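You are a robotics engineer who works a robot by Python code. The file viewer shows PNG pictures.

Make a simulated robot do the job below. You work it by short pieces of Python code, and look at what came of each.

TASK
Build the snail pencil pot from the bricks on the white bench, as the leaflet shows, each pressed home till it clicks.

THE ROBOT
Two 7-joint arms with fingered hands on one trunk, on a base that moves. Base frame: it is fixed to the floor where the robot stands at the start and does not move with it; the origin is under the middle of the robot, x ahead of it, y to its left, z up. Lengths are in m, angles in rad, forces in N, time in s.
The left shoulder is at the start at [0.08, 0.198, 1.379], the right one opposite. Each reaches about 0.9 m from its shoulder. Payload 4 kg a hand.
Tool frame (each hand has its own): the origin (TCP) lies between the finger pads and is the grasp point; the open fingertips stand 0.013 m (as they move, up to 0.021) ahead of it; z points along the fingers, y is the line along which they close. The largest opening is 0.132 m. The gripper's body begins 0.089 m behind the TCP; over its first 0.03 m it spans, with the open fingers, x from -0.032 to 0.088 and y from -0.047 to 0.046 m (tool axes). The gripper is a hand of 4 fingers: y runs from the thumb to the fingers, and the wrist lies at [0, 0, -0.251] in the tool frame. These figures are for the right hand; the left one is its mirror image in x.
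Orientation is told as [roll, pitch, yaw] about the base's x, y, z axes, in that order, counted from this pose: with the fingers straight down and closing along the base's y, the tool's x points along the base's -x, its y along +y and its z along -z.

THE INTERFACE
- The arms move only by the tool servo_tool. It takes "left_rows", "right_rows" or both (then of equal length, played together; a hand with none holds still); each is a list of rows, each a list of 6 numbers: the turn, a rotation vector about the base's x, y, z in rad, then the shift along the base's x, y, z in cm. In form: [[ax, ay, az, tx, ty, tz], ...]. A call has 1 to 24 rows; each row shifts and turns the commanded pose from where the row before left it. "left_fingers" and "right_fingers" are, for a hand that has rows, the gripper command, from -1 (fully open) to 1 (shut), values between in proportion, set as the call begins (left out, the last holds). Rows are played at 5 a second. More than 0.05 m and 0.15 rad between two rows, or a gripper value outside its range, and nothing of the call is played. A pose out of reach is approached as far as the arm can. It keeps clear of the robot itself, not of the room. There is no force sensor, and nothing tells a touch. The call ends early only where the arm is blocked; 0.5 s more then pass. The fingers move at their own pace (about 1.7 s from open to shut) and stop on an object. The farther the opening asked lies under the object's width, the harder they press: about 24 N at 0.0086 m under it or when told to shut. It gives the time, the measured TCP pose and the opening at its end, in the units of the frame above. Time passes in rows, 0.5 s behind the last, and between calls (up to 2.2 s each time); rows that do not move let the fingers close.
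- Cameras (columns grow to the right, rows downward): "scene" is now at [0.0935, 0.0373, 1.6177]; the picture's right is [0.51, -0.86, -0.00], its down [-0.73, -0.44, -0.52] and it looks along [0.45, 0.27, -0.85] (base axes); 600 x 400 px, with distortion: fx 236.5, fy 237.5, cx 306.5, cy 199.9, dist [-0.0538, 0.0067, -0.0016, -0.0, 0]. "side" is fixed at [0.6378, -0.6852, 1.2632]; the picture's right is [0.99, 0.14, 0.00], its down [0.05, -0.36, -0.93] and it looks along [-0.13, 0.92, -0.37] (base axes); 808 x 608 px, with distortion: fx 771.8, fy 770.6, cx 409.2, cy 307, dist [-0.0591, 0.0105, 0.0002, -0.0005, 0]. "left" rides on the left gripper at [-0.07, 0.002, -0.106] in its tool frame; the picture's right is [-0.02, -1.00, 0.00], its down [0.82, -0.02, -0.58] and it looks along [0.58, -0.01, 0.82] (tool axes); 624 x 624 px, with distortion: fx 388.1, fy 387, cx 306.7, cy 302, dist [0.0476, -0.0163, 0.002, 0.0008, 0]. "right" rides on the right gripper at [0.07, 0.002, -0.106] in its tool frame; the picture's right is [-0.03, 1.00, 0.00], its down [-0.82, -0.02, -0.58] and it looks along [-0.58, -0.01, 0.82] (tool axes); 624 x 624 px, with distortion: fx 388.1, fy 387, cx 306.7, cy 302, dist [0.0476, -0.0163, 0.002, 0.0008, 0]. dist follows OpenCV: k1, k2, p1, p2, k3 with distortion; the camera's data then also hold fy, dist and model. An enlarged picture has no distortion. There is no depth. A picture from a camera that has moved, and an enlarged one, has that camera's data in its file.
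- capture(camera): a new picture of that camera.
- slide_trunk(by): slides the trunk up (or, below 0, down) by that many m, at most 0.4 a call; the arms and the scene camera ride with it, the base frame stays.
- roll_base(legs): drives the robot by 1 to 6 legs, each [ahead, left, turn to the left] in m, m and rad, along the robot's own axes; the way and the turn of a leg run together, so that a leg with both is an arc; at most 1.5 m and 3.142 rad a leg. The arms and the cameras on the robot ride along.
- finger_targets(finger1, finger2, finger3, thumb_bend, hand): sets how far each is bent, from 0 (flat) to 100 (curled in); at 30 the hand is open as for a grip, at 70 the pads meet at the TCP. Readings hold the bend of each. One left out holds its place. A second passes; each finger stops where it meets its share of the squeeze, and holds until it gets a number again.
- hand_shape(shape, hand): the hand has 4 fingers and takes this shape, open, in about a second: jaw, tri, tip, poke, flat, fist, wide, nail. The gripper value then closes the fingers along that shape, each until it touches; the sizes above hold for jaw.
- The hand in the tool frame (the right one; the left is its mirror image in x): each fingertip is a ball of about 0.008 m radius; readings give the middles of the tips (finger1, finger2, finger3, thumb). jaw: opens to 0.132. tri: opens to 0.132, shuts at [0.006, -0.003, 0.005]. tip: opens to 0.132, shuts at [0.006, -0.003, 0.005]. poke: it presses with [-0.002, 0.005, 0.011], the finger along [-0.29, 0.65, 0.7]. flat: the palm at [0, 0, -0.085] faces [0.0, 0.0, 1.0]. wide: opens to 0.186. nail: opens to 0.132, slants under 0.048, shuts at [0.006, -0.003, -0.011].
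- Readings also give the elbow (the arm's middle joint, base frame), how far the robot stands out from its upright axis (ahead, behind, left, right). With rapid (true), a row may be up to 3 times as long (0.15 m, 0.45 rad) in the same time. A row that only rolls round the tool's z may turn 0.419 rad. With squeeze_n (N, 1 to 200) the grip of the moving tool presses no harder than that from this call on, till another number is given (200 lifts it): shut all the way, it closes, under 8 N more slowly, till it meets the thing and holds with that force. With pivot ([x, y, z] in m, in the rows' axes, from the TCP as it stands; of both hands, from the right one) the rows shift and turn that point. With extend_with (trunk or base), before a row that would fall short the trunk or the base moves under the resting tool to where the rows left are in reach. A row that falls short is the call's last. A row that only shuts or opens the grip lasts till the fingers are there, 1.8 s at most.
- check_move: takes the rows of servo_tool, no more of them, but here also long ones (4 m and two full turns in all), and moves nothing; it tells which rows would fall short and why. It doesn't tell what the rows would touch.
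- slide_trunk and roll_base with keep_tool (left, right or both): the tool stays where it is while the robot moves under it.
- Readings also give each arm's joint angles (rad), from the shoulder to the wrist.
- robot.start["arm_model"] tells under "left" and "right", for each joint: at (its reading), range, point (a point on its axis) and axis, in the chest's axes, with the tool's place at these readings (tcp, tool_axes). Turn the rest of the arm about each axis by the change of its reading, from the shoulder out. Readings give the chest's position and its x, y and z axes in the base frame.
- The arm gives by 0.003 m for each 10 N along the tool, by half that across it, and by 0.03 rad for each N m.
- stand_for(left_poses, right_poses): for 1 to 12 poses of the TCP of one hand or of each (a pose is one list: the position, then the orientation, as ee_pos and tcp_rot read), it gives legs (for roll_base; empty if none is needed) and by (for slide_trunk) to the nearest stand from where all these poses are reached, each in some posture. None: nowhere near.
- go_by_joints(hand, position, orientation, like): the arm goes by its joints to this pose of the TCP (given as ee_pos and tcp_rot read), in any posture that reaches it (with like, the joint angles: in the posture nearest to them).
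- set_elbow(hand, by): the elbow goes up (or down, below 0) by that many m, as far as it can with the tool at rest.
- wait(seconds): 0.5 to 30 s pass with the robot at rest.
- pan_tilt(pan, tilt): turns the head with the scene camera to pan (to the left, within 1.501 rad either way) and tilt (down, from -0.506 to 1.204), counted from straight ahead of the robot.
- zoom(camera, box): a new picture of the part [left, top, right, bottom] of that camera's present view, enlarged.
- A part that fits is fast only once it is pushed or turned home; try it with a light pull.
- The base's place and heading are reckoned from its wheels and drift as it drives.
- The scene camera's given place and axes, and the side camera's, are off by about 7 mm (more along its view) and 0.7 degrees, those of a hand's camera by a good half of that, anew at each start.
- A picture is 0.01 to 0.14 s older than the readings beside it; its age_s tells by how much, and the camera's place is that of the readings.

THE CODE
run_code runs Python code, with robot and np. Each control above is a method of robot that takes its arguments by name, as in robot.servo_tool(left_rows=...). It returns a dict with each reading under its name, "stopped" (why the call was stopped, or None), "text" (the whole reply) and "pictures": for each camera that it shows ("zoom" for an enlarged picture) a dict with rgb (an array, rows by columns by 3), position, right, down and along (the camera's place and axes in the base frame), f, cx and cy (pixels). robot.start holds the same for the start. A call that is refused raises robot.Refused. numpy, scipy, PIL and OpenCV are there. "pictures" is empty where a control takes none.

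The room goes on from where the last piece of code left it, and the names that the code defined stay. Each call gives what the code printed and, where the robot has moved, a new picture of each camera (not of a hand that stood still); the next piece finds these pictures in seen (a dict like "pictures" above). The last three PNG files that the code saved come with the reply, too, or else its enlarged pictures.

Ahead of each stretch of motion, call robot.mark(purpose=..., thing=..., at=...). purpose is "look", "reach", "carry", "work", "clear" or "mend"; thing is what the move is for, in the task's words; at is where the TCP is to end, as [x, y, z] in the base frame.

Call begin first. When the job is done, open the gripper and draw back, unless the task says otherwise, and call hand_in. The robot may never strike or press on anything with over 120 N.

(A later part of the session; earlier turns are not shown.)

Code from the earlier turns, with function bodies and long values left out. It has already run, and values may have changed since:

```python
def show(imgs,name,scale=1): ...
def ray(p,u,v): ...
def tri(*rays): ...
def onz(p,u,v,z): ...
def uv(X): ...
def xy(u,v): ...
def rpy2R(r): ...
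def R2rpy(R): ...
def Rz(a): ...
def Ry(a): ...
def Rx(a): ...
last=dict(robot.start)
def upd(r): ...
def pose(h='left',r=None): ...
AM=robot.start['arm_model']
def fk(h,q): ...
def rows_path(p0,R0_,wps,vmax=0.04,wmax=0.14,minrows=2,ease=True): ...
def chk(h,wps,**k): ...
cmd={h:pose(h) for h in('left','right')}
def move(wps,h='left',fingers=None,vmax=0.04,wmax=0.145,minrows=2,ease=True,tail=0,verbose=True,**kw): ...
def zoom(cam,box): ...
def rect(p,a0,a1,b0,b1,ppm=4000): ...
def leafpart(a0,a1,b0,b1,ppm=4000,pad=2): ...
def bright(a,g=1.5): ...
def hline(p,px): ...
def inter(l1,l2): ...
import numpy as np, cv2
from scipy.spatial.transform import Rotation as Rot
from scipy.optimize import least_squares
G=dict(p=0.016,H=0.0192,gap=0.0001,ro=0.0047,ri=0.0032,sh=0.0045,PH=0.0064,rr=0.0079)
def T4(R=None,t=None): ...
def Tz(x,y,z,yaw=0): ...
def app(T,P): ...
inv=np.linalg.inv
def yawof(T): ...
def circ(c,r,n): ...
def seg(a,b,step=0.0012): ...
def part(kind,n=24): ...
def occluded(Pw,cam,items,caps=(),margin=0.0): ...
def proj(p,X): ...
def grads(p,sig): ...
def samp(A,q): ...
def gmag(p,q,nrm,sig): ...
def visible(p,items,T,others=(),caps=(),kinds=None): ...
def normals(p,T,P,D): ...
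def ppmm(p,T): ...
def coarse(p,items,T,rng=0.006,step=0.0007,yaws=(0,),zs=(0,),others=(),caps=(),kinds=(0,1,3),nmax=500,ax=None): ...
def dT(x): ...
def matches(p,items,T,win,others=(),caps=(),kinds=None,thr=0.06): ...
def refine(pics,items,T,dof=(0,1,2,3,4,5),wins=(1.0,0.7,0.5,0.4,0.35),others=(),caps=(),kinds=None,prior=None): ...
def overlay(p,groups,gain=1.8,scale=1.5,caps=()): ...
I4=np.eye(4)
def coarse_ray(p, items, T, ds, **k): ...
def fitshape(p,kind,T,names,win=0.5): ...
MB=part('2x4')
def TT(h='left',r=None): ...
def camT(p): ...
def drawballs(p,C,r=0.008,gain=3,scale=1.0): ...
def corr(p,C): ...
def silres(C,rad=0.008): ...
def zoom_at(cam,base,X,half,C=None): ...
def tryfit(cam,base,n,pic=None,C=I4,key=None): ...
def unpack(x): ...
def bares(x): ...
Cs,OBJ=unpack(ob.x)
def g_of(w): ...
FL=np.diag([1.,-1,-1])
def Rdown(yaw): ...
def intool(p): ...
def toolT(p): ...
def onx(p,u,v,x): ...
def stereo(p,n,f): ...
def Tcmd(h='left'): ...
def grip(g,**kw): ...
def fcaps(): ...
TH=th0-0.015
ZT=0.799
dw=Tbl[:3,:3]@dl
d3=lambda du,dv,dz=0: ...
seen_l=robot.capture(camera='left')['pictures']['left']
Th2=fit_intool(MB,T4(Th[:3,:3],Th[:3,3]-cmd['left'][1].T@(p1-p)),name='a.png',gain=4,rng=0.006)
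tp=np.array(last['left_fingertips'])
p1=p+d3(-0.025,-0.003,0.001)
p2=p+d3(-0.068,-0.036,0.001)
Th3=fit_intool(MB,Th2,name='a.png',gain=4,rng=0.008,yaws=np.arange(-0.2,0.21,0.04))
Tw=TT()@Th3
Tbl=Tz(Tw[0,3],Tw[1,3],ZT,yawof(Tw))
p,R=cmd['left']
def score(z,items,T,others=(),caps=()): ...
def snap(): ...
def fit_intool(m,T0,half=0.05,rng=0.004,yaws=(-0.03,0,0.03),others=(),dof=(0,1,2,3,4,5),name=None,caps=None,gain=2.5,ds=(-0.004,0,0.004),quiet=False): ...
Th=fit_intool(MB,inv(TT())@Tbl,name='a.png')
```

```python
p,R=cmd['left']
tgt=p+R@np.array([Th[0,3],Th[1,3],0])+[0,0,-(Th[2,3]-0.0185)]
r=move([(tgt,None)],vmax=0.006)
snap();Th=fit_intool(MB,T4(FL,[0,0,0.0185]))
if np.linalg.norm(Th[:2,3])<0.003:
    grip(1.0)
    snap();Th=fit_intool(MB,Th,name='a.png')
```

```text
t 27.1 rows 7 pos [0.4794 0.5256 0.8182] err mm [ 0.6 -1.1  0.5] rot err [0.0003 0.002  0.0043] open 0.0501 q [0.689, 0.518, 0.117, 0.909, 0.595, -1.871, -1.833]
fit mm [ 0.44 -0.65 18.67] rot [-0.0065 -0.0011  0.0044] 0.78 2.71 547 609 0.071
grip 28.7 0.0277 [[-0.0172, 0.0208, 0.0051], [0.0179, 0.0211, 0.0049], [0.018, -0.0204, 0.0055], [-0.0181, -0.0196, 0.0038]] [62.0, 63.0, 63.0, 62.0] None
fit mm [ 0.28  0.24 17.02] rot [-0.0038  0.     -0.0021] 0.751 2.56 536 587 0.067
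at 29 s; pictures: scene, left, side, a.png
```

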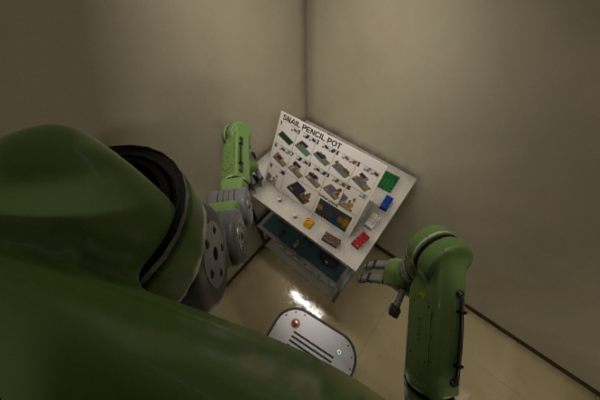

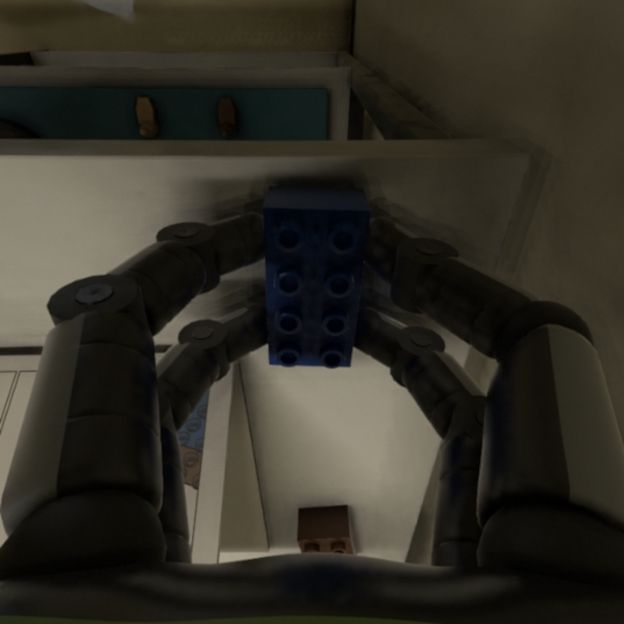

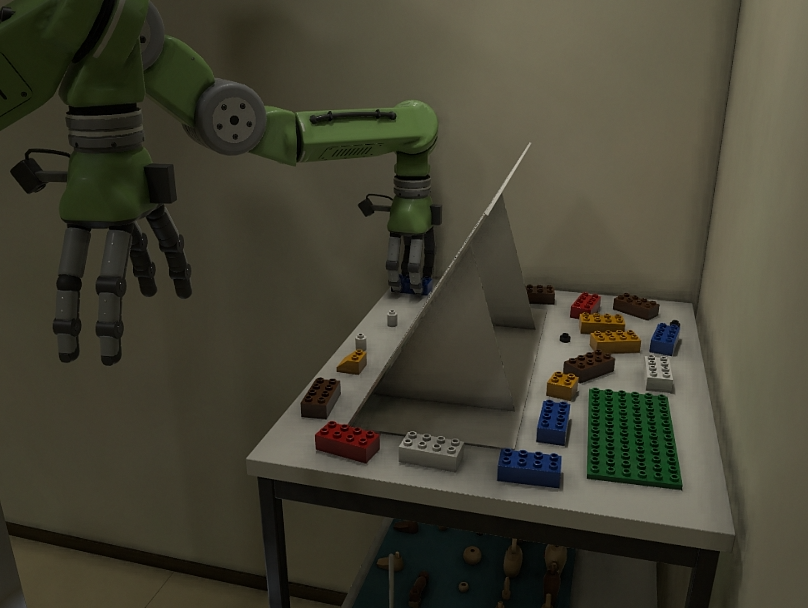

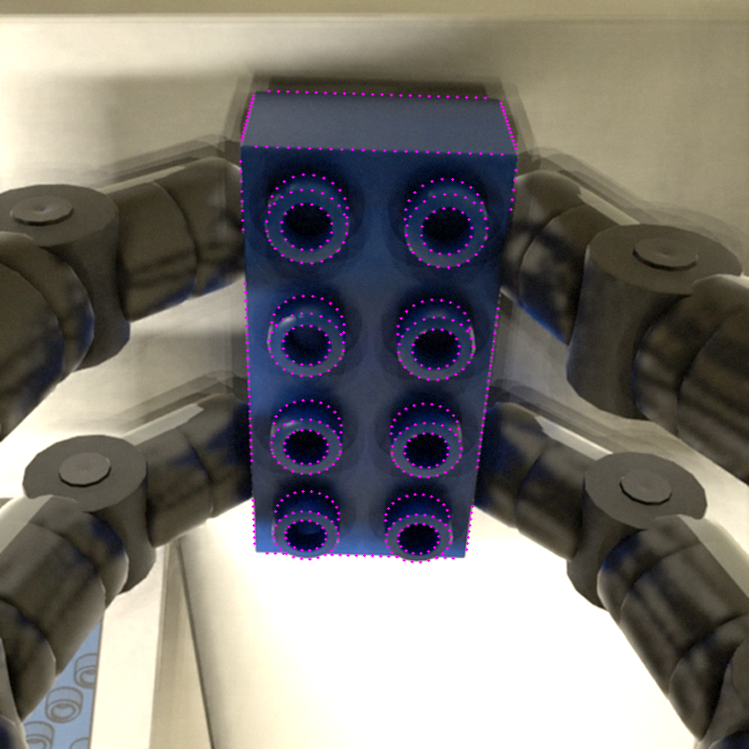

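```python
O=xy(0.006,-0.003);th0=TH=-0.129
U=np.array([np.cos(th0),np.sin(th0)]);V=np.array([-np.sin(th0),np.cos(th0)])
TB=Tz(O[0],O[1],0,TH)          # bench frame in the odometry frame
for n in OBJ: OBJ[n][2,3]=ZT
B={n:inv(TB)@T for n,T in OBJ.items()}
for n,T in B.items():print(n,T[:2,3],round(yawof(T),3))
RNG=np.array(AM['left']['range'])
def ik(h,T,q0,w=None,fix=None):
    rg=np.array(AM[h]['range'])
    def res(q):
        p,R,_,_=fk(h,q)
        r=[(p-T[:3,3])*100,Rot.from_matrix(R@T[:3,:3].T).as_rotvec()*30,(q-q0)*0.02]
        if fix is not None:r.append([(q[fix[0]]-fix[1])*0.5])
        return np.concatenate(r)
    o=least_squares(res,np.clip(q0,rg[:,0]+0.02,rg[:,1]-0.02),bounds=(rg[:,0]+0.01,rg[:,1]-0.01),max_nfev=60)
    return o.x,np.linalg.norm(o.fun[:6])/100
def segd(P,a,b):
    t=np.clip(((P-a)@(b-a))/((b-a)@(b-a)),0,1);return np.linalg.norm(P-a-t[:,None]*(b-a),axis=1)
LB=np.array([0.084,0,ZT+0.002]);LT=np.array([0.230,0,1.065]);WU=0.508;WV=0.622
def envd(P):
    """distances of points (bench frame) to far wall, left wall, leaflet"""
    P=np.atleast_2d(P);dv=np.maximum(np.maximum(0.094-P[:,1],P[:,1]-0.515),0);Q=P*[1,0,1]
    dl=np.hypot(segd(Q,LB,LT),dv)-0.002
    dr=np.hypot(segd(Q,np.array([0.265,0,ZT]),np.array([0.200,0,1.01])),np.minimum(abs(P[:,1]-0.182),abs(P[:,1]-0.435)))
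    return np.stack([WU-P[:,0],WV-P[:,1],np.minimum(dl,dr)],1)
def handsph(T,w=0.045):
    S=[];a=w/2+0.008
    for x in(-0.018,0.018):
        for sg in(-1,1):
            J=[np.array([x,sg*a,0.005]),np.array([x,sg*(0.042+(a-0.029)*0.72),-0.012]),np.array([x,sg*(0.052+(a-0.029)*0.4),-0.044]),np.array([x,sg*0.033,-0.088])]
            for A,B_,r in((J[0],J[1],0.0085),(J[1],J[2],0.0095),(J[2],J[3],0.0105)):
                for s in(0,.33,.66,1):S.append([*(A+s*(B_-A)),r])
            for z in(-0.1,-0.125):S.append([x,sg*0.03,z,0.018])
    S+=[[0.035,y,z,0.012] for y in(-0.01,0.01) for z in(-0.105,-0.13)]+[[-0.08,y,-0.115,0.02] for y in(-0.008,0.008)]+[[-0.05,0,-0.12,0.02],[0,0,-0.16,0.036],[0,0,-0.2,0.042]]
    S=np.array(S);return app(T,S[:,:3]),S[:,3]
def armsph(q,Tc):
    p,R,pts,ax=fk('left',q);S=[];r=[]
    for a,b,rr in((pts[1],pts[2],0.075),(pts[2],pts[3],0.065),(pts[3],pts[4],0.055),(pts[4],pts[5],0.047)):
        for s in np.linspace(0,1,7):S.append(a+s*(b-a));r.append(rr)
    S.append(pts[5]);r.append(0.053)
    return app(Tc,np.array(S)),np.array(r)
def clear(q,Tc,T,w=0.045):
    A,ra=armsph(q,Tc);Hh,rh=handsph(T,w)
    return (envd(A)-ra[:,None]).min(0),(envd(Hh)-rh[:,None]).min(0)
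def chest(cu,cv,phi,z): return Tz(cu,cv,z,phi)
qs=np.array(last['left_joint angles'])
def test(stand,T,label='',show_=True):
    Tc=chest(*stand);Tl=inv(Tc)@T;d=Tl[:2,3]-[0.079,0.197];q1=np.arctan2(d[1],d[0])
    ywr=(yawof(Tl)-q1);q7=(qs[6]+((ywr-(yawof(TT())-qs[0])+np.pi)%(2*np.pi)-np.pi))
    best=None
    for q7_ in(q7,q7+2*np.pi,q7-2*np.pi):
        if abs(q7_)>3.4:continue
        q0=np.array([q1,0.2,0.2,1.2,0.7,-2.0,q7_]);q,e=ik('left',Tl,q0,fix=(2,0.15))
        if best is None or e<best[1]-1e-4:best=(q,e)
    q,e=best;ca,ch=clear(q,Tc,T)
    if show_:print(f'{label:12s} r={np.linalg.norm(d):.2f} err={e*1000:.0f} q',np.round(q,2),'arm',np.round(ca*1000),'hand',np.round(ch*1000))
    return q,e,ca,ch
# model frame: X along the plate toward the head (near edge), Y toward the wall
SH=0.0192
def slot(X,Y,layer,yaw=0): return Tz((X-6)*0.016,(Y-3)*0.016,G['PH']+layer*SH,yaw)
hp=np.pi/2
SL=dict(a=slot(3,4,0,hp),b=slot(6,5,0),c=slot(4,1,0),d=slot(7,2,0,hp),body=slot(10,3,0),tail=slot(1,3,0),e=slot(7,4,1,hp),f=slot(4,5,1),g=slot(6,1,1),h=slot(3,2,1,hp),i=slot(3,4,2,hp),j=slot(6,5,2),k=slot(4,1,2),l=slot(7,2,2,hp),neck=slot(11,3,1),head=slot(11,3,2,hp),s1=slot(11.5,1.5,3),s2=slot(11.5,4.5,3))
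def gp(T,flip=False,z=0.02): return T@Tz(0,0,z,np.pi if flip else 0)@T4(FL)
for stand in[(0.12,-0.40,0.25,1.38),(0.2,-0.36,0.0,1.38),(0.08,-0.36,0.2,1.38)]:
    print(stand,'shoulder',app(chest(*stand),[0.079,0.197,0]))
    for n,fl in(('b',True),('a',False),('body',True),('tail',True),('k',True)):test(stand,gp(B['plate']@SL[n],fl),n)
    for n,fl in(('brownFront',0),('slope',0),('redNear',0),('whiteNear',0),('blueNear',0),('blueMid',0),('yel22',0),('brownMid',0),('whiteFar',0),('yelB',0),('round2',0)):test(stand,gp(B[n],fl),n)
```

```text
brownFarL [0.2457 0.5537] 0.154
redFar [0.3304 0.5223] 1.362
brownFarR [0.4079 0.5436] -0.56
yelA [0.3575 0.4549] 0.138
yelB [0.3783 0.3937] 0.343
blueFar [0.448  0.4238] 1.382
brownMid [0.3465 0.3069] 0.853
whiteFar [0.4346 0.3071] 1.605
yel22 [0.3167 0.2404] -0.209
blueMid [0.3143 0.1474] 1.564
blueNear [0.2988 0.0471] 0.051
blueLeft [0.042  0.5434] -0.044
brownFront [0.0356 0.132 ] 1.652
redNear [0.0994 0.0466] -0.185
whiteNear [0.193  0.0516] -0.058
slope [0.0381 0.2376] -0.014
round1 [0.0496 0.3931] -0.167
round2 [0.0313 0.2979] 0.204
black1 [0.3077 0.4022] 0.192
black2 [0.4658 0.4953] 0.193
plate [0.4013 0.1536] -1.531
(0.12, -0.4, 0.25, 1.38) shoulder [ 0.1478 -0.1896  1.38  ]
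b            r=0.45 err=0 q [ 0.63  0.25  0.15  1.29  0.71 -2.09 -0.13] arm [ 22. 414.  65.] hand [ 11. 420. 121.]
a            r=0.47 err=0 q [ 0.72  0.34  0.15  1.15  0.67 -2.02 -1.83] arm [ 40. 367.  36.] hand [ 45. 356.  90.]
body         r=0.38 err=0 q [ 0.58  0.04  0.15  1.58  0.78 -2.2  -0.01] arm [ 51. 479.  83.] hand [ 40. 485. 118.]
tail         r=0.49 err=0 q [ 0.79  0.4   0.15  1.05  0.64 -1.96 -0.35] arm [ 57. 335.  17.] hand [ 46. 341.  93.]
k            r=0.43 err=0 q [ 0.79  0.21  0.15  1.46  0.85 -2.31 -0.15] arm [ 87. 385.  27.] hand [ 76. 390.  71.]
brownFront   r=0.34 err=0 q [ 1.66 -0.08  0.15  1.69  0.77 -2.2  -1.05] arm [281. 437.  97.] hand [408. 442.   7.]
slope        r=0.44 err=0 q [ 1.57  0.23  0.15  1.3   0.7  -2.07 -2.71] arm [285. 331.  71.] hand [423. 321.  20.]
redNear      r=0.24 err=0 q [ 1.52 -0.38  0.15  1.98  0.76 -2.17 -2.77] arm [273. 522.  71.] hand [360. 510.  -7.]
whiteNear    r=0.25 err=0 q [ 1.14 -0.37  0.15  1.97  0.76 -2.18 -2.25] arm [262. 517.  -0.] hand [267. 506.  -3.]
blueNear     r=0.28 err=0 q [ 0.75 -0.26  0.15  1.87  0.78 -2.2  -1.74] arm [156. 522.  28.] hand [162. 511.  46.]
blueMid      r=0.38 err=0 q [ 0.86  0.02  0.15  1.57  0.76 -2.17 -0.36] arm [141. 422.   6.] hand [130. 427.  12.]
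yel22        r=0.46 err=0 q [ 0.95  0.3   0.15  1.19  0.67 -2.02 -2.31] arm [138. 329. -21.] hand [143. 316.  30.]
brownMid     r=0.53 err=0 q [ 0.94  0.6   0.15  0.69  0.53 -1.74 -1.37] arm [108. 262.  -6.] hand [100. 256.  73.]
whiteFar     r=0.57 err=4 q [ 0.8   1.06 -0.18  0.31  0.4  -1.4  -0.61] arm [ 23. 266.  78.] hand [ 10. 268. 158.]
yelB         r=0.63 err=42 q [ 0.94  1.1  -0.21  0.33  0.38 -1.34 -2.05] arm [ 96. 223.  52.] hand [ 81. 162.  75.]
round2       r=0.50 err=0 q [ 1.56  0.44  0.15  0.97  0.61 -1.9  -2.56] arm [285. 271.  78.] hand [428. 258.  21.]
(0.2, -0.36, 0.0, 1.38) shoulder [ 0.279 -0.163  1.38 ]
b            r=0.35 err=0 q [ 1.12 -0.04  0.15  1.67  0.79 -2.23 -0.28] arm [ 22. 414. 108.] hand [ 11. 420. 121.]
a            r=0.39 err=0 q [ 1.21  0.07  0.15  1.54  0.77 -2.19 -1.97] arm [ 40. 367.  86.] hand [ 45. 356.  90.]
body         r=0.28 err=0 q [ 1.11 -0.26  0.15  1.89  0.8  -2.24 -0.27] arm [ 51. 479. 109.] hand [ 40. 485. 118.]
tail         r=0.41 err=0 q [ 1.28  0.14  0.15  1.44  0.75 -2.15 -0.49] arm [ 57. 335.  68.] hand [ 46. 341.  93.]
k            r=0.36 err=0 q [ 1.32 -0.01  0.15  1.76  0.94 -2.44 -0.34] arm [ 87. 385.  63.] hand [ 76. 390.  71.]
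brownFront   r=0.38 err=116 q [ 1.86 -0.04  0.14  1.64  0.5  -2.15 -1.07] arm [152. 394. -29.] hand [408. 442.   7.]
slope        r=0.47 err=91 q [ 1.86  0.27  0.14  1.24  0.48 -2.02 -2.79] arm [154. 298. -33.] hand [423. 321.  20.]
redNear      r=0.28 err=100 q [ 1.86 -1.14  1.65  0.75  0.24 -1.44  2.99] arm [111. 502. -26.] hand [360. 510.  -7.]
whiteNear    r=0.23 err=17 q [ 1.86 -0.41  0.15  2.    0.71 -2.16 -2.74] arm [135. 511. -15.] hand [267. 506.  -3.]
blueNear     r=0.21 err=0 q [ 1.48 -0.48  0.15  2.05  0.74 -2.13 -2.26] arm [154. 522.  28.] hand [162. 511.  46.]
blueMid      r=0.31 err=0 q [ 1.46 -0.17  0.15  1.78  0.78 -2.21 -0.68] arm [141. 422.  29.] hand [130. 427.  12.]
yel22        r=0.41 err=0 q [ 1.48  0.11  0.15  1.46  0.73 -2.13 -2.52] arm [138. 329.  27.] hand [143. 316.  30.]
brownMid     r=0.47 err=0 q [ 1.43  0.34  0.15  1.13  0.65 -1.98 -1.49] arm [108. 262.  28.] hand [100. 256.  73.]
whiteFar     r=0.50 err=0 q [ 1.25  0.42  0.15  1.    0.62 -1.92 -0.6 ] arm [ 20. 262.  72.] hand [ 10. 268. 158.]
yelB         r=0.57 err=0 q [ 1.39  0.94  0.04  0.21  0.4  -1.41 -2.22] arm [ 77. 176.  84.] hand [ 81. 162.  75.]
round2       r=0.52 err=83 q [ 1.86  0.5   0.14  0.88  0.4  -1.84 -2.64] arm [154. 241. -19.] hand [428. 258.  21.]
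(0.08, -0.36, 0.2, 1.38) shoulder [ 0.1183 -0.1512  1.38  ]
b            r=0.44 err=0 q [ 0.57  0.22  0.15  1.33  0.72 -2.1  -0.01] arm [ 22. 414.  44.] hand [ 11. 420. 121.]
a            r=0.46 err=0 q [ 0.67  0.3   0.15  1.22  0.69 -2.05 -1.71] arm [ 40. 367.  16.] hand [ 45. 356.  90.]
body         r=0.37 err=0 q [ 0.5   0.02  0.15  1.6   0.78 -2.21  0.12] arm [ 51. 479.  67.] hand [ 40. 485. 118.]
tail         r=0.48 err=0 q [ 0.74  0.35  0.15  1.14  0.67 -2.01 -0.23] arm [ 57. 335.  -3.] hand [ 46. 341.  93.]
k            r=0.42 err=0 q [ 0.73  0.17  0.15  1.53  0.87 -2.35 -0.02] arm [ 87. 385.   9.] hand [ 76. 390.  71.]
brownFront   r=0.30 err=0 q [ 1.66 -0.22  0.15  1.83  0.78 -2.21 -0.99] arm [305. 437. 101.] hand [408. 442.   7.]
slope        r=0.40 err=0 q [ 1.57  0.09  0.15  1.49  0.74 -2.14 -2.62] arm [315. 331.  75.] hand [423. 321.  20.]
redNear      r=0.20 err=0 q [ 1.47 -0.51  0.15  2.07  0.72 -2.11 -2.7 ] arm [307. 522.  71.] hand [360. 510.  -7.]
whiteNear    r=0.22 err=0 q [ 1.02 -0.46  0.15  2.03  0.74 -2.14 -2.1 ] arm [262. 517.  -0.] hand [267. 506.  -3.]
blueNear     r=0.27 err=0 q [ 0.63 -0.3   0.15  1.91  0.77 -2.2  -1.58] arm [156. 522.  28.] hand [162. 511.  46.]
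blueMid      r=0.36 err=0 q [ 0.79 -0.03  0.15  1.64  0.77 -2.19 -0.23] arm [141. 422.  -4.] hand [130. 427.  12.]
yel22        r=0.44 err=0 q [ 0.9   0.22  0.15  1.31  0.7  -2.07 -2.18] arm [138. 329. -33.] hand [143. 316.  30.]
brownMid     r=0.51 err=0 q [ 0.91  0.49  0.15  0.89  0.59 -1.85 -1.24] arm [108. 262. -30.] hand [100. 256.  73.]
whiteFar     r=0.56 err=0 q [ 0.77  0.77  0.15  0.38  0.45 -1.55 -0.48] arm [ 20. 262.  52.] hand [ 10. 268. 158.]
yelB         r=0.60 err=25 q [ 0.93  1.08 -0.21  0.33  0.39 -1.37 -1.97] arm [ 90. 203.  46.] hand [ 81. 162.  75.]
round2       r=0.46 err=0 q [ 1.56  0.28  0.15  1.22  0.68 -2.03 -2.45] arm [315. 271.  77.] hand [428. 258.  21.]
at 29 s; pictures: none, as the robot has not moved
```

```python
def Tchest(r=None):
    r=r or last;return T4(np.array(r['chest axes']).T,r['chest position'])
def equiv_check(stand,Ts,labels):
    Tc=chest(*stand);x,y,hd=last['robot x, y, heading'];Tn=Tz(x,y,last['chest position'][2],hd)
    p,R=cmd['left'];rows=[[0,0,0,-10.,-10.,5.]];p=p+[-0.1,-0.1,0.05]
    for T in Ts:
        Te=Tn@inv(Tc)@T
        rows.append([float(a) for a in np.r_[Rot.from_matrix(Te[:3,:3]@R.T).as_rotvec(),(Te[:3,3]-p)*100]]);p,R=Te[:3,3],Te[:3,:3]
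    print(labels,robot.check_move(left_rows=rows)['text'].split('\n')[0][:420])
for stand in[(0.215,-0.37,0.42,1.42),(0.2,-0.37,0.42,1.38)]:
    print(stand,'shoulder',app(chest(*stand),[0.079,0.197,0]))
    for n,fl in(('b',True),('a',False),('body',True),('tail',True),('k',True)):test(stand,gp(B['plate']@SL[n],fl),n)
    for n,fl in(('brownFront',0),('slope',0),('redNear',0),('whiteNear',0),('blueNear',0),('blueMid',0),('yel22',0),('brownMid',0),('whiteFar',0),('yelB',0),('round2',0),('round1',0)):test(stand,gp(B[n],fl),n)
    for n in('brownFront','redNear','whiteNear','blueNear'):equiv_check(stand,[gp(B['plate']@SL['b'],True,0.08),gp(B[n],0,0.1),gp(B[n],0)],n)
for stand in[(0.255,-0.255,0.0,1.40),(0.255,-0.33,0.0,1.40)]:
    for n,fl in(('j',True),('k',True),('l',False),('head',False),('g',True)):
        test(stand,gp(B['plate']@SL[n],fl),n);equiv_check(stand,[gp(B['yelB'],0,0.1),gp(B['plate']@SL[n],fl,0.07),gp(B['plate']@SL[n],fl)],n)
```

```text
(0.215, -0.37, 0.42, 1.42) shoulder [ 0.2068 -0.1579  1.42  ]
b            r=0.39 err=0 q [ 0.52  0.06  0.15  1.42  0.66 -1.99 -0.24] arm [ 22. 414.  77.] hand [ 11. 420. 121.]
a            r=0.42 err=0 q [ 0.63  0.15  0.15  1.3   0.64 -1.95 -1.94] arm [ 40. 367.  51.] hand [ 45. 356.  90.]
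body         r=0.32 err=0 q [ 0.48 -0.16  0.15  1.66  0.68 -2.04 -0.17] arm [ 51. 479.  90.] hand [ 40. 485. 118.]
tail         r=0.44 err=0 q [ 0.7   0.22  0.15  1.21  0.62 -1.92 -0.46] arm [ 57. 335.  34.] hand [ 46. 341.  93.]
k            r=0.38 err=0 q [ 0.71  0.03  0.15  1.58  0.77 -2.19 -0.32] arm [ 87. 385.  41.] hand [ 76. 390.  71.]
brownFront   r=0.34 err=0 q [ 1.68 -0.09  0.15  1.58  0.66 -2.   -1.36] arm [218. 437.  85.] hand [408. 442.   7.]
slope        r=0.43 err=0 q [ 1.55  0.2   0.15  1.21  0.61 -1.89 -2.95] arm [226. 331.  54.] hand [423. 321.  20.]
redNear      r=0.23 err=1 q [ 1.64 -0.85  0.99  1.29  0.53 -1.72  2.99] arm [167. 523.  72.] hand [360. 510.  -7.]
whiteNear    r=0.21 err=0 q [ 1.22 -0.48  0.15  1.92  0.63 -1.94 -2.63] arm [221. 517.  -0.] hand [267. 506.  -3.]
blueNear     r=0.22 err=0 q [ 0.73 -0.43  0.15  1.88  0.64 -1.96 -2.03] arm [156. 522.  28.] hand [162. 511.  46.]
blueMid      r=0.32 err=0 q [ 0.81 -0.13  0.15  1.62  0.66 -2.   -0.57] arm [141. 422.  14.] hand [130. 427.  12.]
yel22        r=0.41 err=0 q [ 0.88  0.14  0.15  1.28  0.62 -1.92 -2.46] arm [138. 329.  -3.] hand [143. 316.  30.]
brownMid     r=0.49 err=0 q [ 0.86  0.41  0.15  0.89  0.54 -1.74 -1.46] arm [108. 262.   8.] hand [100. 256.  73.]
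whiteFar     r=0.52 err=0 q [ 0.69  0.58  0.15  0.61  0.47 -1.59 -0.61] arm [ 20. 262.  70.] hand [ 10. 268. 158.]
yelB         r=0.58 err=23 q [ 0.85  1.01 -0.21  0.33  0.36 -1.28 -2.14] arm [ 85. 201.  76.] hand [ 81. 162.  75.]
round2       r=0.49 err=0 q [ 1.52  0.42  0.15  0.87  0.53 -1.73 -2.77] arm [226. 271.  67.] hand [428. 258.  21.]
round1       r=0.57 err=22 q [ 1.44  1.06 -0.21  0.21  0.35 -1.2   2.99] arm [226. 202. 108.] hand [410. 164.   6.]
brownFront every row is in reach
redNear left hand would fall short: row 4 (row 4: joint 7 at its end (1 is at the shoulder); short by 0.05 m and 0.0 rad; another posture of the arm reaches the last pose; with extend_with the robot looks for a place from which the rows are in reach)
whiteNear every row is in reach
blueNear every row is in reach
(0.2, -0.37, 0.42, 1.38) shoulder [ 0.1918 -0.1579  1.38  ]
b            r=0.40 err=0 q [ 0.49  0.08  0.15  1.52  0.76 -2.18 -0.11] arm [ 22. 414.  73.] hand [ 11. 420. 121.]
a            r=0.42 err=0 q [ 0.59  0.17  0.15  1.4   0.74 -2.13 -1.81] arm [ 40. 367.  46.] hand [ 45. 356.  90.]
body         r=0.33 err=0 q [ 0.44 -0.12  0.15  1.76  0.8  -2.24 -0.02] arm [ 51. 479.  86.] hand [ 40. 485. 118.]
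tail         r=0.44 err=0 q [ 0.67  0.23  0.15  1.31  0.71 -2.1  -0.33] arm [ 57. 335.  28.] hand [ 46. 341.  93.]
k            r=0.38 err=0 q [ 0.67  0.07  0.15  1.66  0.91 -2.41 -0.14] arm [ 87. 385.  34.] hand [ 76. 390.  71.]
brownFront   r=0.33 err=0 q [ 1.65 -0.12  0.15  1.73  0.78 -2.2  -1.21] arm [232. 437.  82.] hand [408. 442.   7.]
slope        r=0.42 err=0 q [ 1.52  0.17  0.15  1.37  0.72 -2.1  -2.81] arm [241. 331.  47.] hand [423. 321.  20.]
redNear      r=0.22 err=0 q [ 1.57 -0.37  0.04  2.08  0.76 -2.17 -2.99] arm [216. 522.  71.] hand [360. 510.  -7.]
whiteNear    r=0.21 err=0 q [ 1.14 -0.48  0.15  2.05  0.73 -2.13 -2.46] arm [241. 517.  -0.] hand [267. 506.  -3.]
blueNear     r=0.23 err=0 q [ 0.67 -0.41  0.15  2.    0.75 -2.16 -1.86] arm [156. 522.  28.] hand [162. 511.  46.]
blueMid      r=0.33 err=0 q [ 0.77 -0.12  0.15  1.73  0.78 -2.2  -0.42] arm [141. 422.  11.] hand [130. 427.  12.]
yel22        r=0.42 err=0 q [ 0.85  0.15  0.15  1.4   0.72 -2.11 -2.32] arm [138. 329.  -6.] hand [143. 316.  30.]
brownMid     r=0.49 err=0 q [ 0.83  0.4   0.15  1.04  0.63 -1.93 -1.34] arm [108. 262. -12.] hand [100. 256.  73.]
whiteFar     r=0.52 err=0 q [ 0.67  0.55  0.15  0.79  0.56 -1.79 -0.5 ] arm [ 20. 262.  41.] hand [ 10. 268. 158.]
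yelB         r=0.58 err=10 q [ 0.82  1.07 -0.2   0.32  0.39 -1.39 -2.08] arm [ 81. 187.  62.] hand [ 81. 162.  75.]
round2       r=0.48 err=0 q [ 1.49  0.37  0.15  1.08  0.64 -1.96 -2.64] arm [241. 271.  54.] hand [428. 258.  21.]
round1       r=0.57 err=12 q [ 1.42  1.27 -0.3   0.04  0.34 -1.16  2.99] arm [241. 188. 111.] hand [410. 164.   6.]
brownFront every row is in reach
redNear every row is in reach
whiteNear every row is in reach
blueNear every row is in reach
j            r=0.23 err=0 q [ 1.13 -0.39  0.15  2.07  0.84 -2.31 -0.25] arm [ 22. 414. 110.] hand [ 11. 420. 132.]
j every row is in reach
k            r=0.24 err=0 q [ 1.43 -0.36  0.15  2.05  0.85 -2.32 -0.54] arm [ 87. 385.  78.] hand [ 76. 390.  71.]
k every row is in reach
l            r=0.20 err=0 q [ 1.31 -0.5   0.15  2.15  0.81 -2.25 -2.03] arm [ 69. 432.  95.] hand [ 75. 421.  80.]
l every row is in reach
head         r=0.15 err=0 q [ 1.08 -0.68  0.15  2.25  0.74 -2.13 -1.87] arm [ 50. 495. 119.] hand [ 56. 485. 103.]
head every row is in reach
g            r=0.21 err=0 q [ 1.4  -0.47  0.15  2.06  0.76 -2.17 -0.61] arm [ 86. 417.  81.] hand [ 75. 422.  66.]
g every row is in reach
j            r=0.30 err=0 q [ 1.24 -0.18  0.15  1.88  0.87 -2.35 -0.32] arm [ 22. 414. 124.] hand [ 11. 420. 132.]
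j every row is in reach
k            r=0.32 err=0 q [ 1.46 -0.14  0.15  1.84  0.87 -2.35 -0.55] arm [ 87. 385.  81.] hand [ 76. 390.  71.]
k every row is in reach
l            r=0.27 err=0 q [ 1.38 -0.27  0.15  1.97  0.87 -2.34 -2.04] arm [ 69. 432. 100.] hand [ 75. 421.  80.]
l every row is in reach
head         r=0.22 err=0 q [ 1.24 -0.45  0.15  2.11  0.83 -2.28 -1.94] arm [ 50. 495. 128.] hand [ 56. 485. 103.]
head every row is in reach
g            r=0.29 err=0 q [ 1.45 -0.24  0.15  1.87  0.8  -2.24 -0.61] arm [ 86. 417.  83.] hand [ 75. 422.  66.]
g every row is in reach
at 29 s; pictures: scene, side
```

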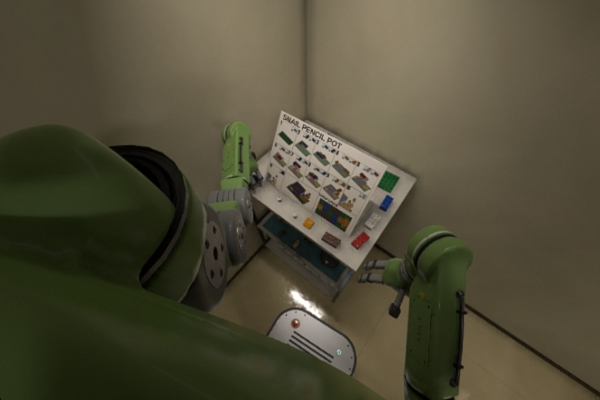

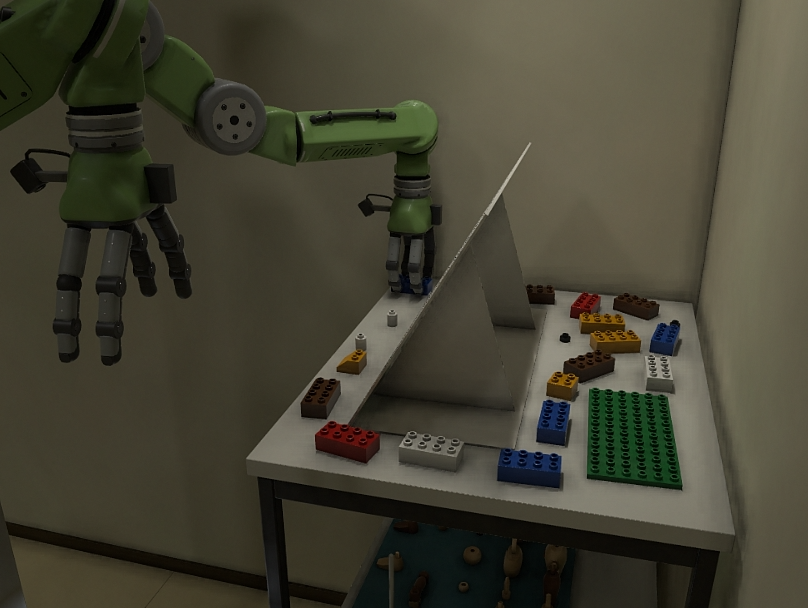

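```python
def move2(wl,wr,vmax=0.04,wmax=0.145,check=True,**kw):
    rl,pl,Rl=rows_path(*cmd['left'],wl,vmax,wmax);rr,pr,Rr=rows_path(*cmd['right'],wr,vmax,wmax)
    n=max(len(rl),len(rr));rl+=[[0.]*6]*(n-len(rl));rr+=[[0.]*6]*(n-len(rr))
    if check:
        c=robot.check_move(left_rows=rl,right_rows=rr);print(n,c['text'].split('\n')[0][:500])
        if 'every row is in reach' not in c:return None
    r=upd(robot.servo_tool(left_rows=rl,right_rows=rr,**kw))
    if r['stopped']:print(r['text']);cmd['left']=pose('left');cmd['right']=pose('right')
    else:cmd['left']=(pl,Rl);cmd['right']=(pr,Rr)
    return r
cmd['right']=pose('right');p,R=cmd['left']
robot.mark(purpose="carry",thing="blue brick",at=[0.36,0.27,0.90])
r=move2([(p+[-0.003,-0.002,0.03],None),(p+[-0.04,-0.04,0.075],[0,0,0.2]),([0.36,0.27,0.90],Rdown(1.19))],[([0.24,-0.18,0.86],None),([0.13,-0.21,0.62],None)],vmax=0.033)
if r is not None:
    print(r['text'])
    robot.mark(purpose="look",thing="the way to the bench's right side",at=[0.36,0.27,0.90])
    r=upd(robot.pan_tilt(pan=-0.6,tilt=0.8))
```

```text
15 right hand would fall short: row 13, 14, 15 (row 13: the arm would meet the robot's body; short by 0.009 m and 0.0 rad; no clear posture reaches the last pose from here; it does with the base 0.1 m ahead and 0.0 to the left; it does with the tool turned by [-0.262, 0.0, 0.0] rad about the base axes; with extend_with the robot looks for a place from which the rows are in reach)
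at 29 s; pictures: scene, side
```

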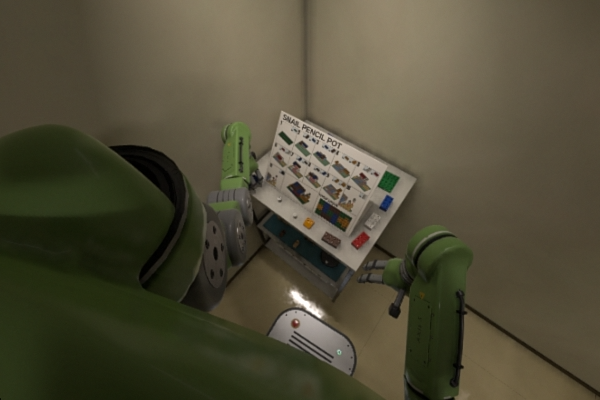

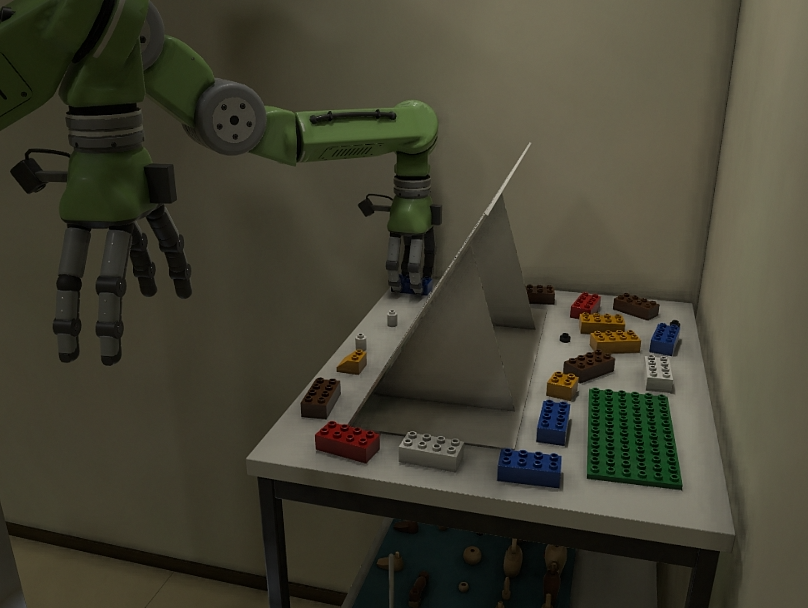

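```python
good=None
for tg in([0.16,-0.15,0.60],[0.16,-0.12,0.58],[0.17,-0.11,0.56],[0.15,-0.14,0.53]):
    c=chk('right',[([0.24,-0.13,0.84],None),(tg,None)],vmax=0.033)
    if good is None and 'every row is in reach' in c:good=tg
print(good)
if good:
    p,R=cmd['left']
    robot.mark(purpose="carry",thing="blue brick",at=[0.36,0.27,0.90])
    r=move2([(p+[-0.003,-0.002,0.03],None),(p+[-0.04,-0.04,0.075],[0,0,0.2]),([0.36,0.27,0.90],Rdown(1.19))],[([0.24,-0.13,0.84],None),(good,None)],vmax=0.033)
    if r is not None:
        print(r['text'])
        robot.mark(purpose="look",thing="the way to the bench's right side",at=[0.36,0.27,0.90])
        r=upd(robot.pan_tilt(pan=-0.5,tilt=0.8))
```

```text
15 every row is in reach
15 every row is in reach
16 every row is in reach
17 right hand would fall short: row 15, 16, 17 (row 15: joint 5 at its end (1 is at the shoulder); short by 0.006 m and 0.0 rad; another posture of the arm reaches the last pose; with extend_with the robot looks for a place from which the rows are in reach)
[0.16, -0.15, 0.6]
15 every row is in reach
time: 32.2
left_ee_pos: [0.3606, 0.2698, 0.9009]
left_tcp_rot: [-0.006, 0.002, -1.95]
left_opening: 0.0278
left_shape: jaw
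left_bend: [63.0, 63.0, 63.0, 62.0]
left_fingertips: [[-0.0172, 0.0208, 0.0051], [0.0179, 0.0211, 0.0049], [0.018, -0.0204, 0.0055], [-0.0181, -0.0196, 0.0038]]
left_joint angles: [0.25, -0.595, 0.895, 1.616, 0.96, -2.473, 0.333]
left_elbow: [0.07, 0.192, 1.0835]
right_ee_pos: [0.1567, -0.1495, 0.5983]
right_tcp_rot: [0.0, 0.002, 0.0]
right_opening: 0.1318
right_shape: jaw
right_bend: [30.0, 30.0, 30.0, 30.0]
right_fingertips: [[0.0177, 0.0743, 0.005], [-0.0185, 0.074, 0.0046], [-0.0178, -0.0736, 0.0052], [0.0183, -0.0742, 0.0053]]
right_joint angles: [-0.546, -0.578, 0.143, 1.353, 2.852, 1.075, 1.827]
right_elbow: [-0.0327, -0.2656, 1.066]
left joints allow a turn about the tool's z of: [3.665, -1.571]
right joints allow a turn about the tool's z of: [1.222, -4.887]
trunk travel left (down, up): [-0.786, 0.054]
robot x, y, heading: [-0.0014, -0.0027, 0.002]
stands out: [0.426, 0.275, 0.33, 0.338]
chest position: [0.0004, 0.0008, 1.3723]
chest axes: [[1.0, 0.0, -0.0004], [0.0, 1.0, 0.0], [0.0004, 0.0, 1.0]]
head pan, tilt: [0.538, 1.025]
at 34 s; pictures: scene, right, left, side
```

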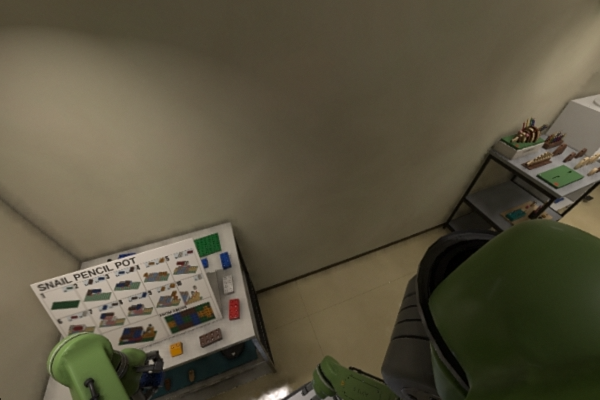

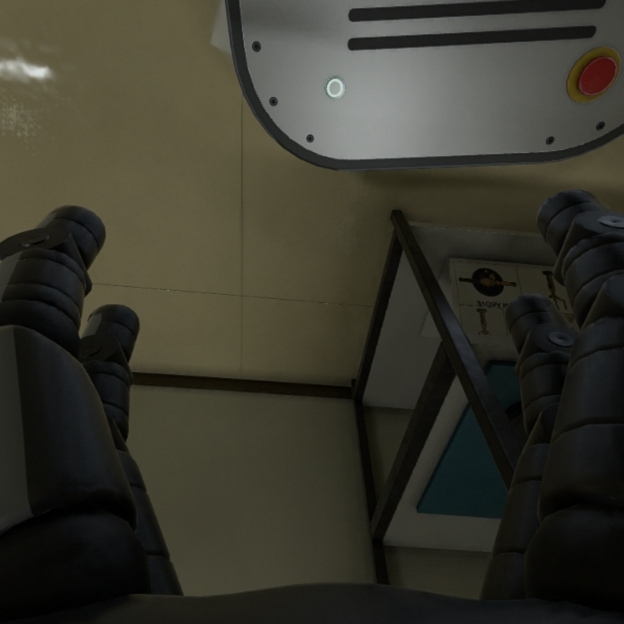

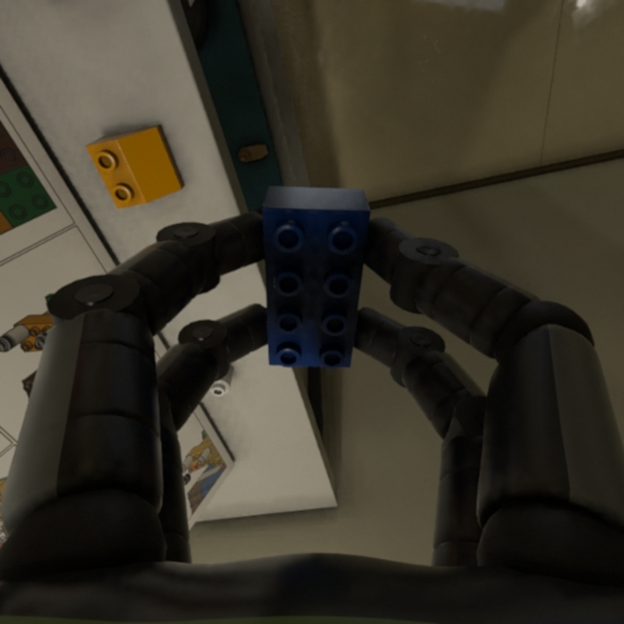

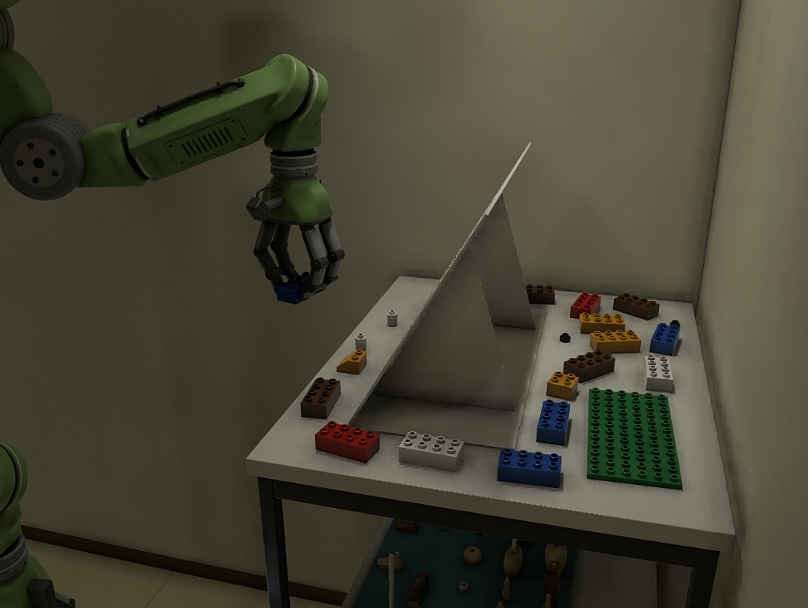

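```python
def stand_now():
    x,y,h=last['robot x, y, heading'];T=inv(TB)@Tz(x,y,0,h);return np.array([T[0,3],T[1,3],yawof(T)])
def leg_to(cu,cv,phi,arc=True):
    s=stand_now();d=(Rz(-s[2])@[cu-s[0],cv-s[1],0])[:2];t=phi-s[2]
    if arc and abs(t)>1e-4:
        A=np.array([[np.sin(t),-(1-np.cos(t))],[1-np.cos(t),np.sin(t)]])/t;d=np.linalg.solve(A,d)
    return [float(d[0]),float(d[1]),float(t)]
def drive(legs,**kw):
    x,y,h=last['robot x, y, heading'];T0=Tz(x,y,0,h)
    r=upd(robot.roll_base(legs=legs,**kw))
    for hh in('left','right'):cmd[hh]=pose(hh)
    print('t',r['time'],r['stopped'],'stand',stand_now(),'hand',app(inv(TB),pose()[0]));return r
print(stand_now())
robot.mark(purpose="carry",thing="blue brick",at=[float(x) for x in app(TB,[0.42,0.02,0.90])])
r=drive([leg_to(-0.20,-0.42,0.42)])
```

```text
[-0.3673 -0.0446  0.131 ]
t 36.8 None stand [-0.1994 -0.4194  0.406 ] hand [ 0.0198 -0.0275  0.9015]
at 37 s; pictures: scene, right, left, side
```

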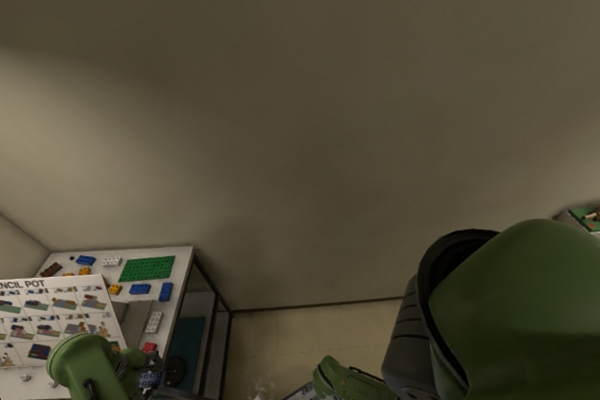

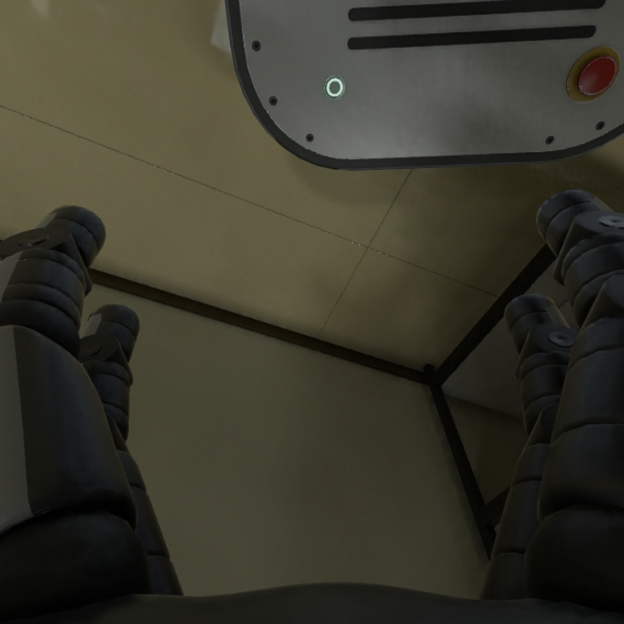

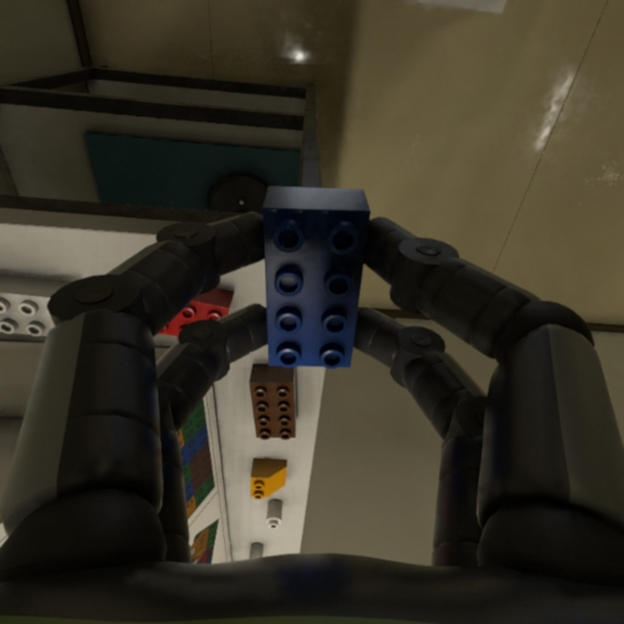

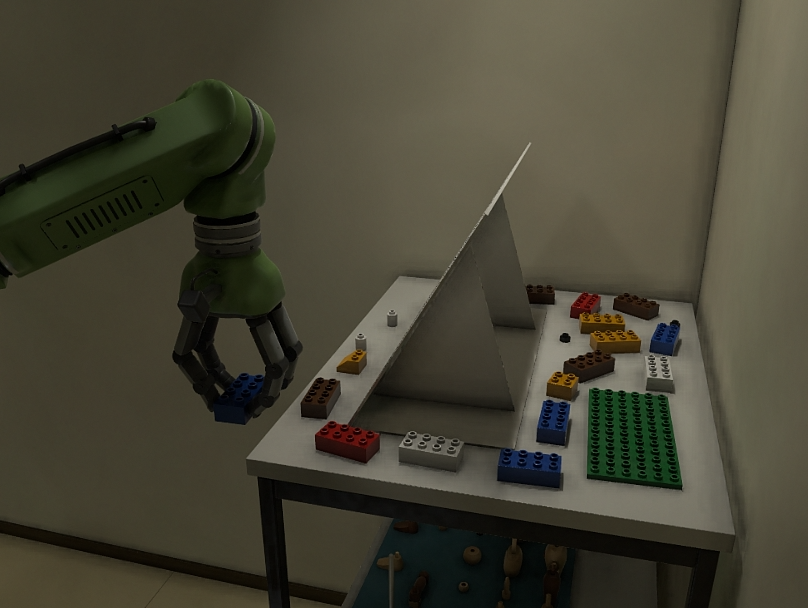

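```python
Th=fit_intool(MB,Th);TH_b=Th
T1=fit_intool(MB,inv(TT())@TB@B['brownFront'],rng=0.01,others=[(MB,Th)],name='a.png')
Tw=inv(TB)@TT()@T1;print(Tw[:3,3]-B['brownFront'][:3,3],yawof(Tw)-yawof(B['brownFront']))
z=corr(zoom('side',[150,230,330,440]),Cs['side'])
T2,s=coarse(z,[(MB,I4)],TT()@Th,rng=0.012,step=0.001,yaws=(-0.03,0,0.03));T2,inf=refine(z,[(MB,I4)],T2);print(s,T2[:3,3]-(TT()@Th)[:3,3],yawof(T2)-yawof(TT()@Th))
show(overlay(z,[([(MB,I4)],T2)],gain=2.5,scale=1.5),'b.png')
```

```text
fit mm [ 0.41  0.26 17.11] rot [-0.0001  0.0022 -0.0037] 0.914 2.34 521 584 0.056
fit mm [164.22  23.03 101.85] rot [-0.0007 -0.0014 -0.0408] 1.081 4.37 639 647 0.046
[ 0.002   0.0049 -0.    ] -0.008175416301906768
3.15 [-0.0017 -0.0037 -0.0029] 0.009856983941123332
at 37 s; pictures: a.png, b.png
```

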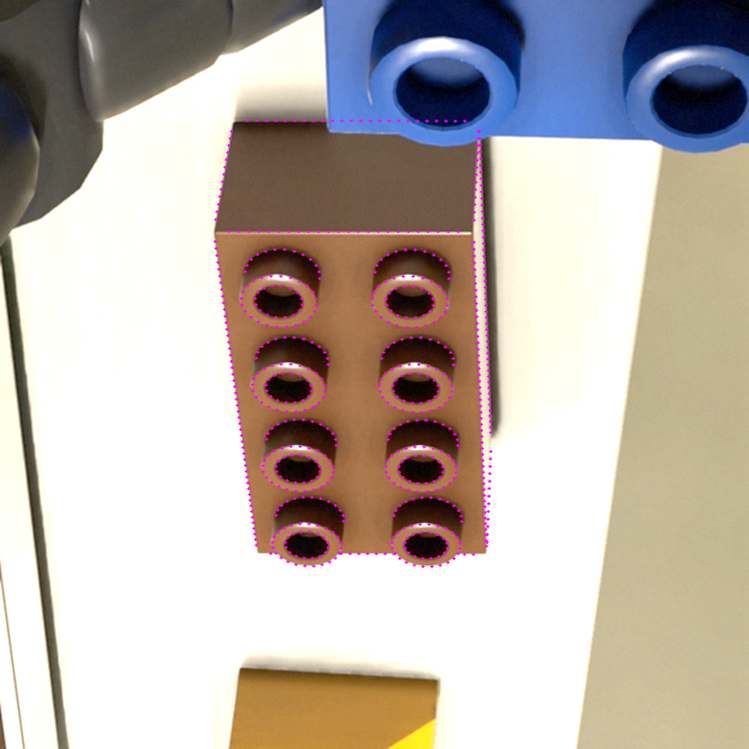

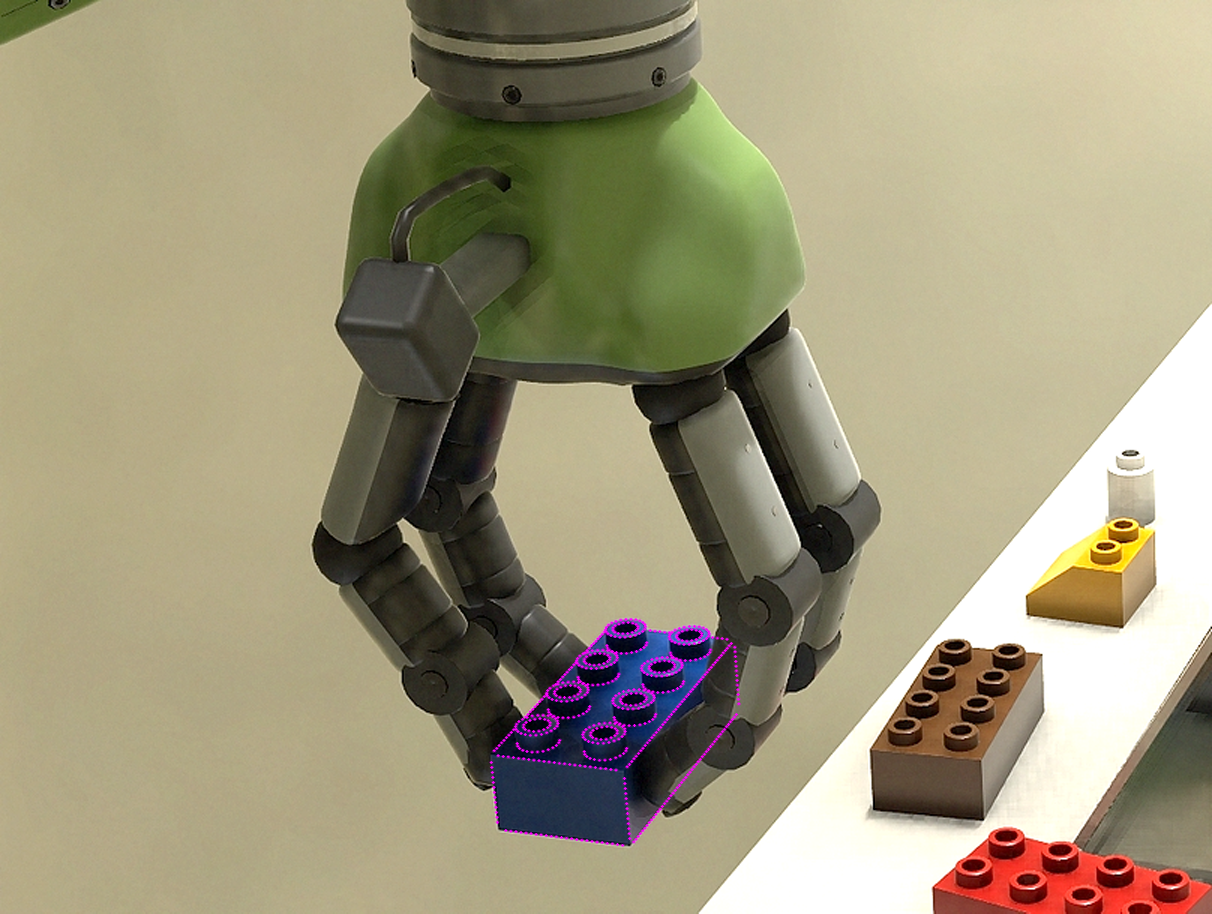

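```python
def planar(T,z=0): return Tz(T[0,3],T[1,3],z,yawof(T))
def reg(n,Tt,w=1.0):
    global TB
    Tw=planar(TT()@Tt,ZT);Tn=planar(Tw@inv(B[n]));e=inv(TB@B[n])@Tw
    print('re-register by',n,np.round(e[:2,3]*1000,1),round(yawof(e),4));TB=Tn
reg('brownFront',T1)
robot.mark(purpose="carry",thing="blue brick",at=[float(x) for x in app(TB,[0.42,0.02,0.90])])
r=drive([leg_to(0.195,-0.37,stand_now()[2])])
r=upd(robot.pan_tilt(pan=0.55,tilt=1.05));print(last['stands out'])
```

```text
re-register by brownFront [ 4.8 -2.4] -0.0082
t 39.9 None stand [ 0.1878 -0.3737  0.4282] hand [0.405  0.0199 0.9007]
[0.426, 0.275, 0.332, 0.337]
at 42 s; pictures: scene, right, left, side
```

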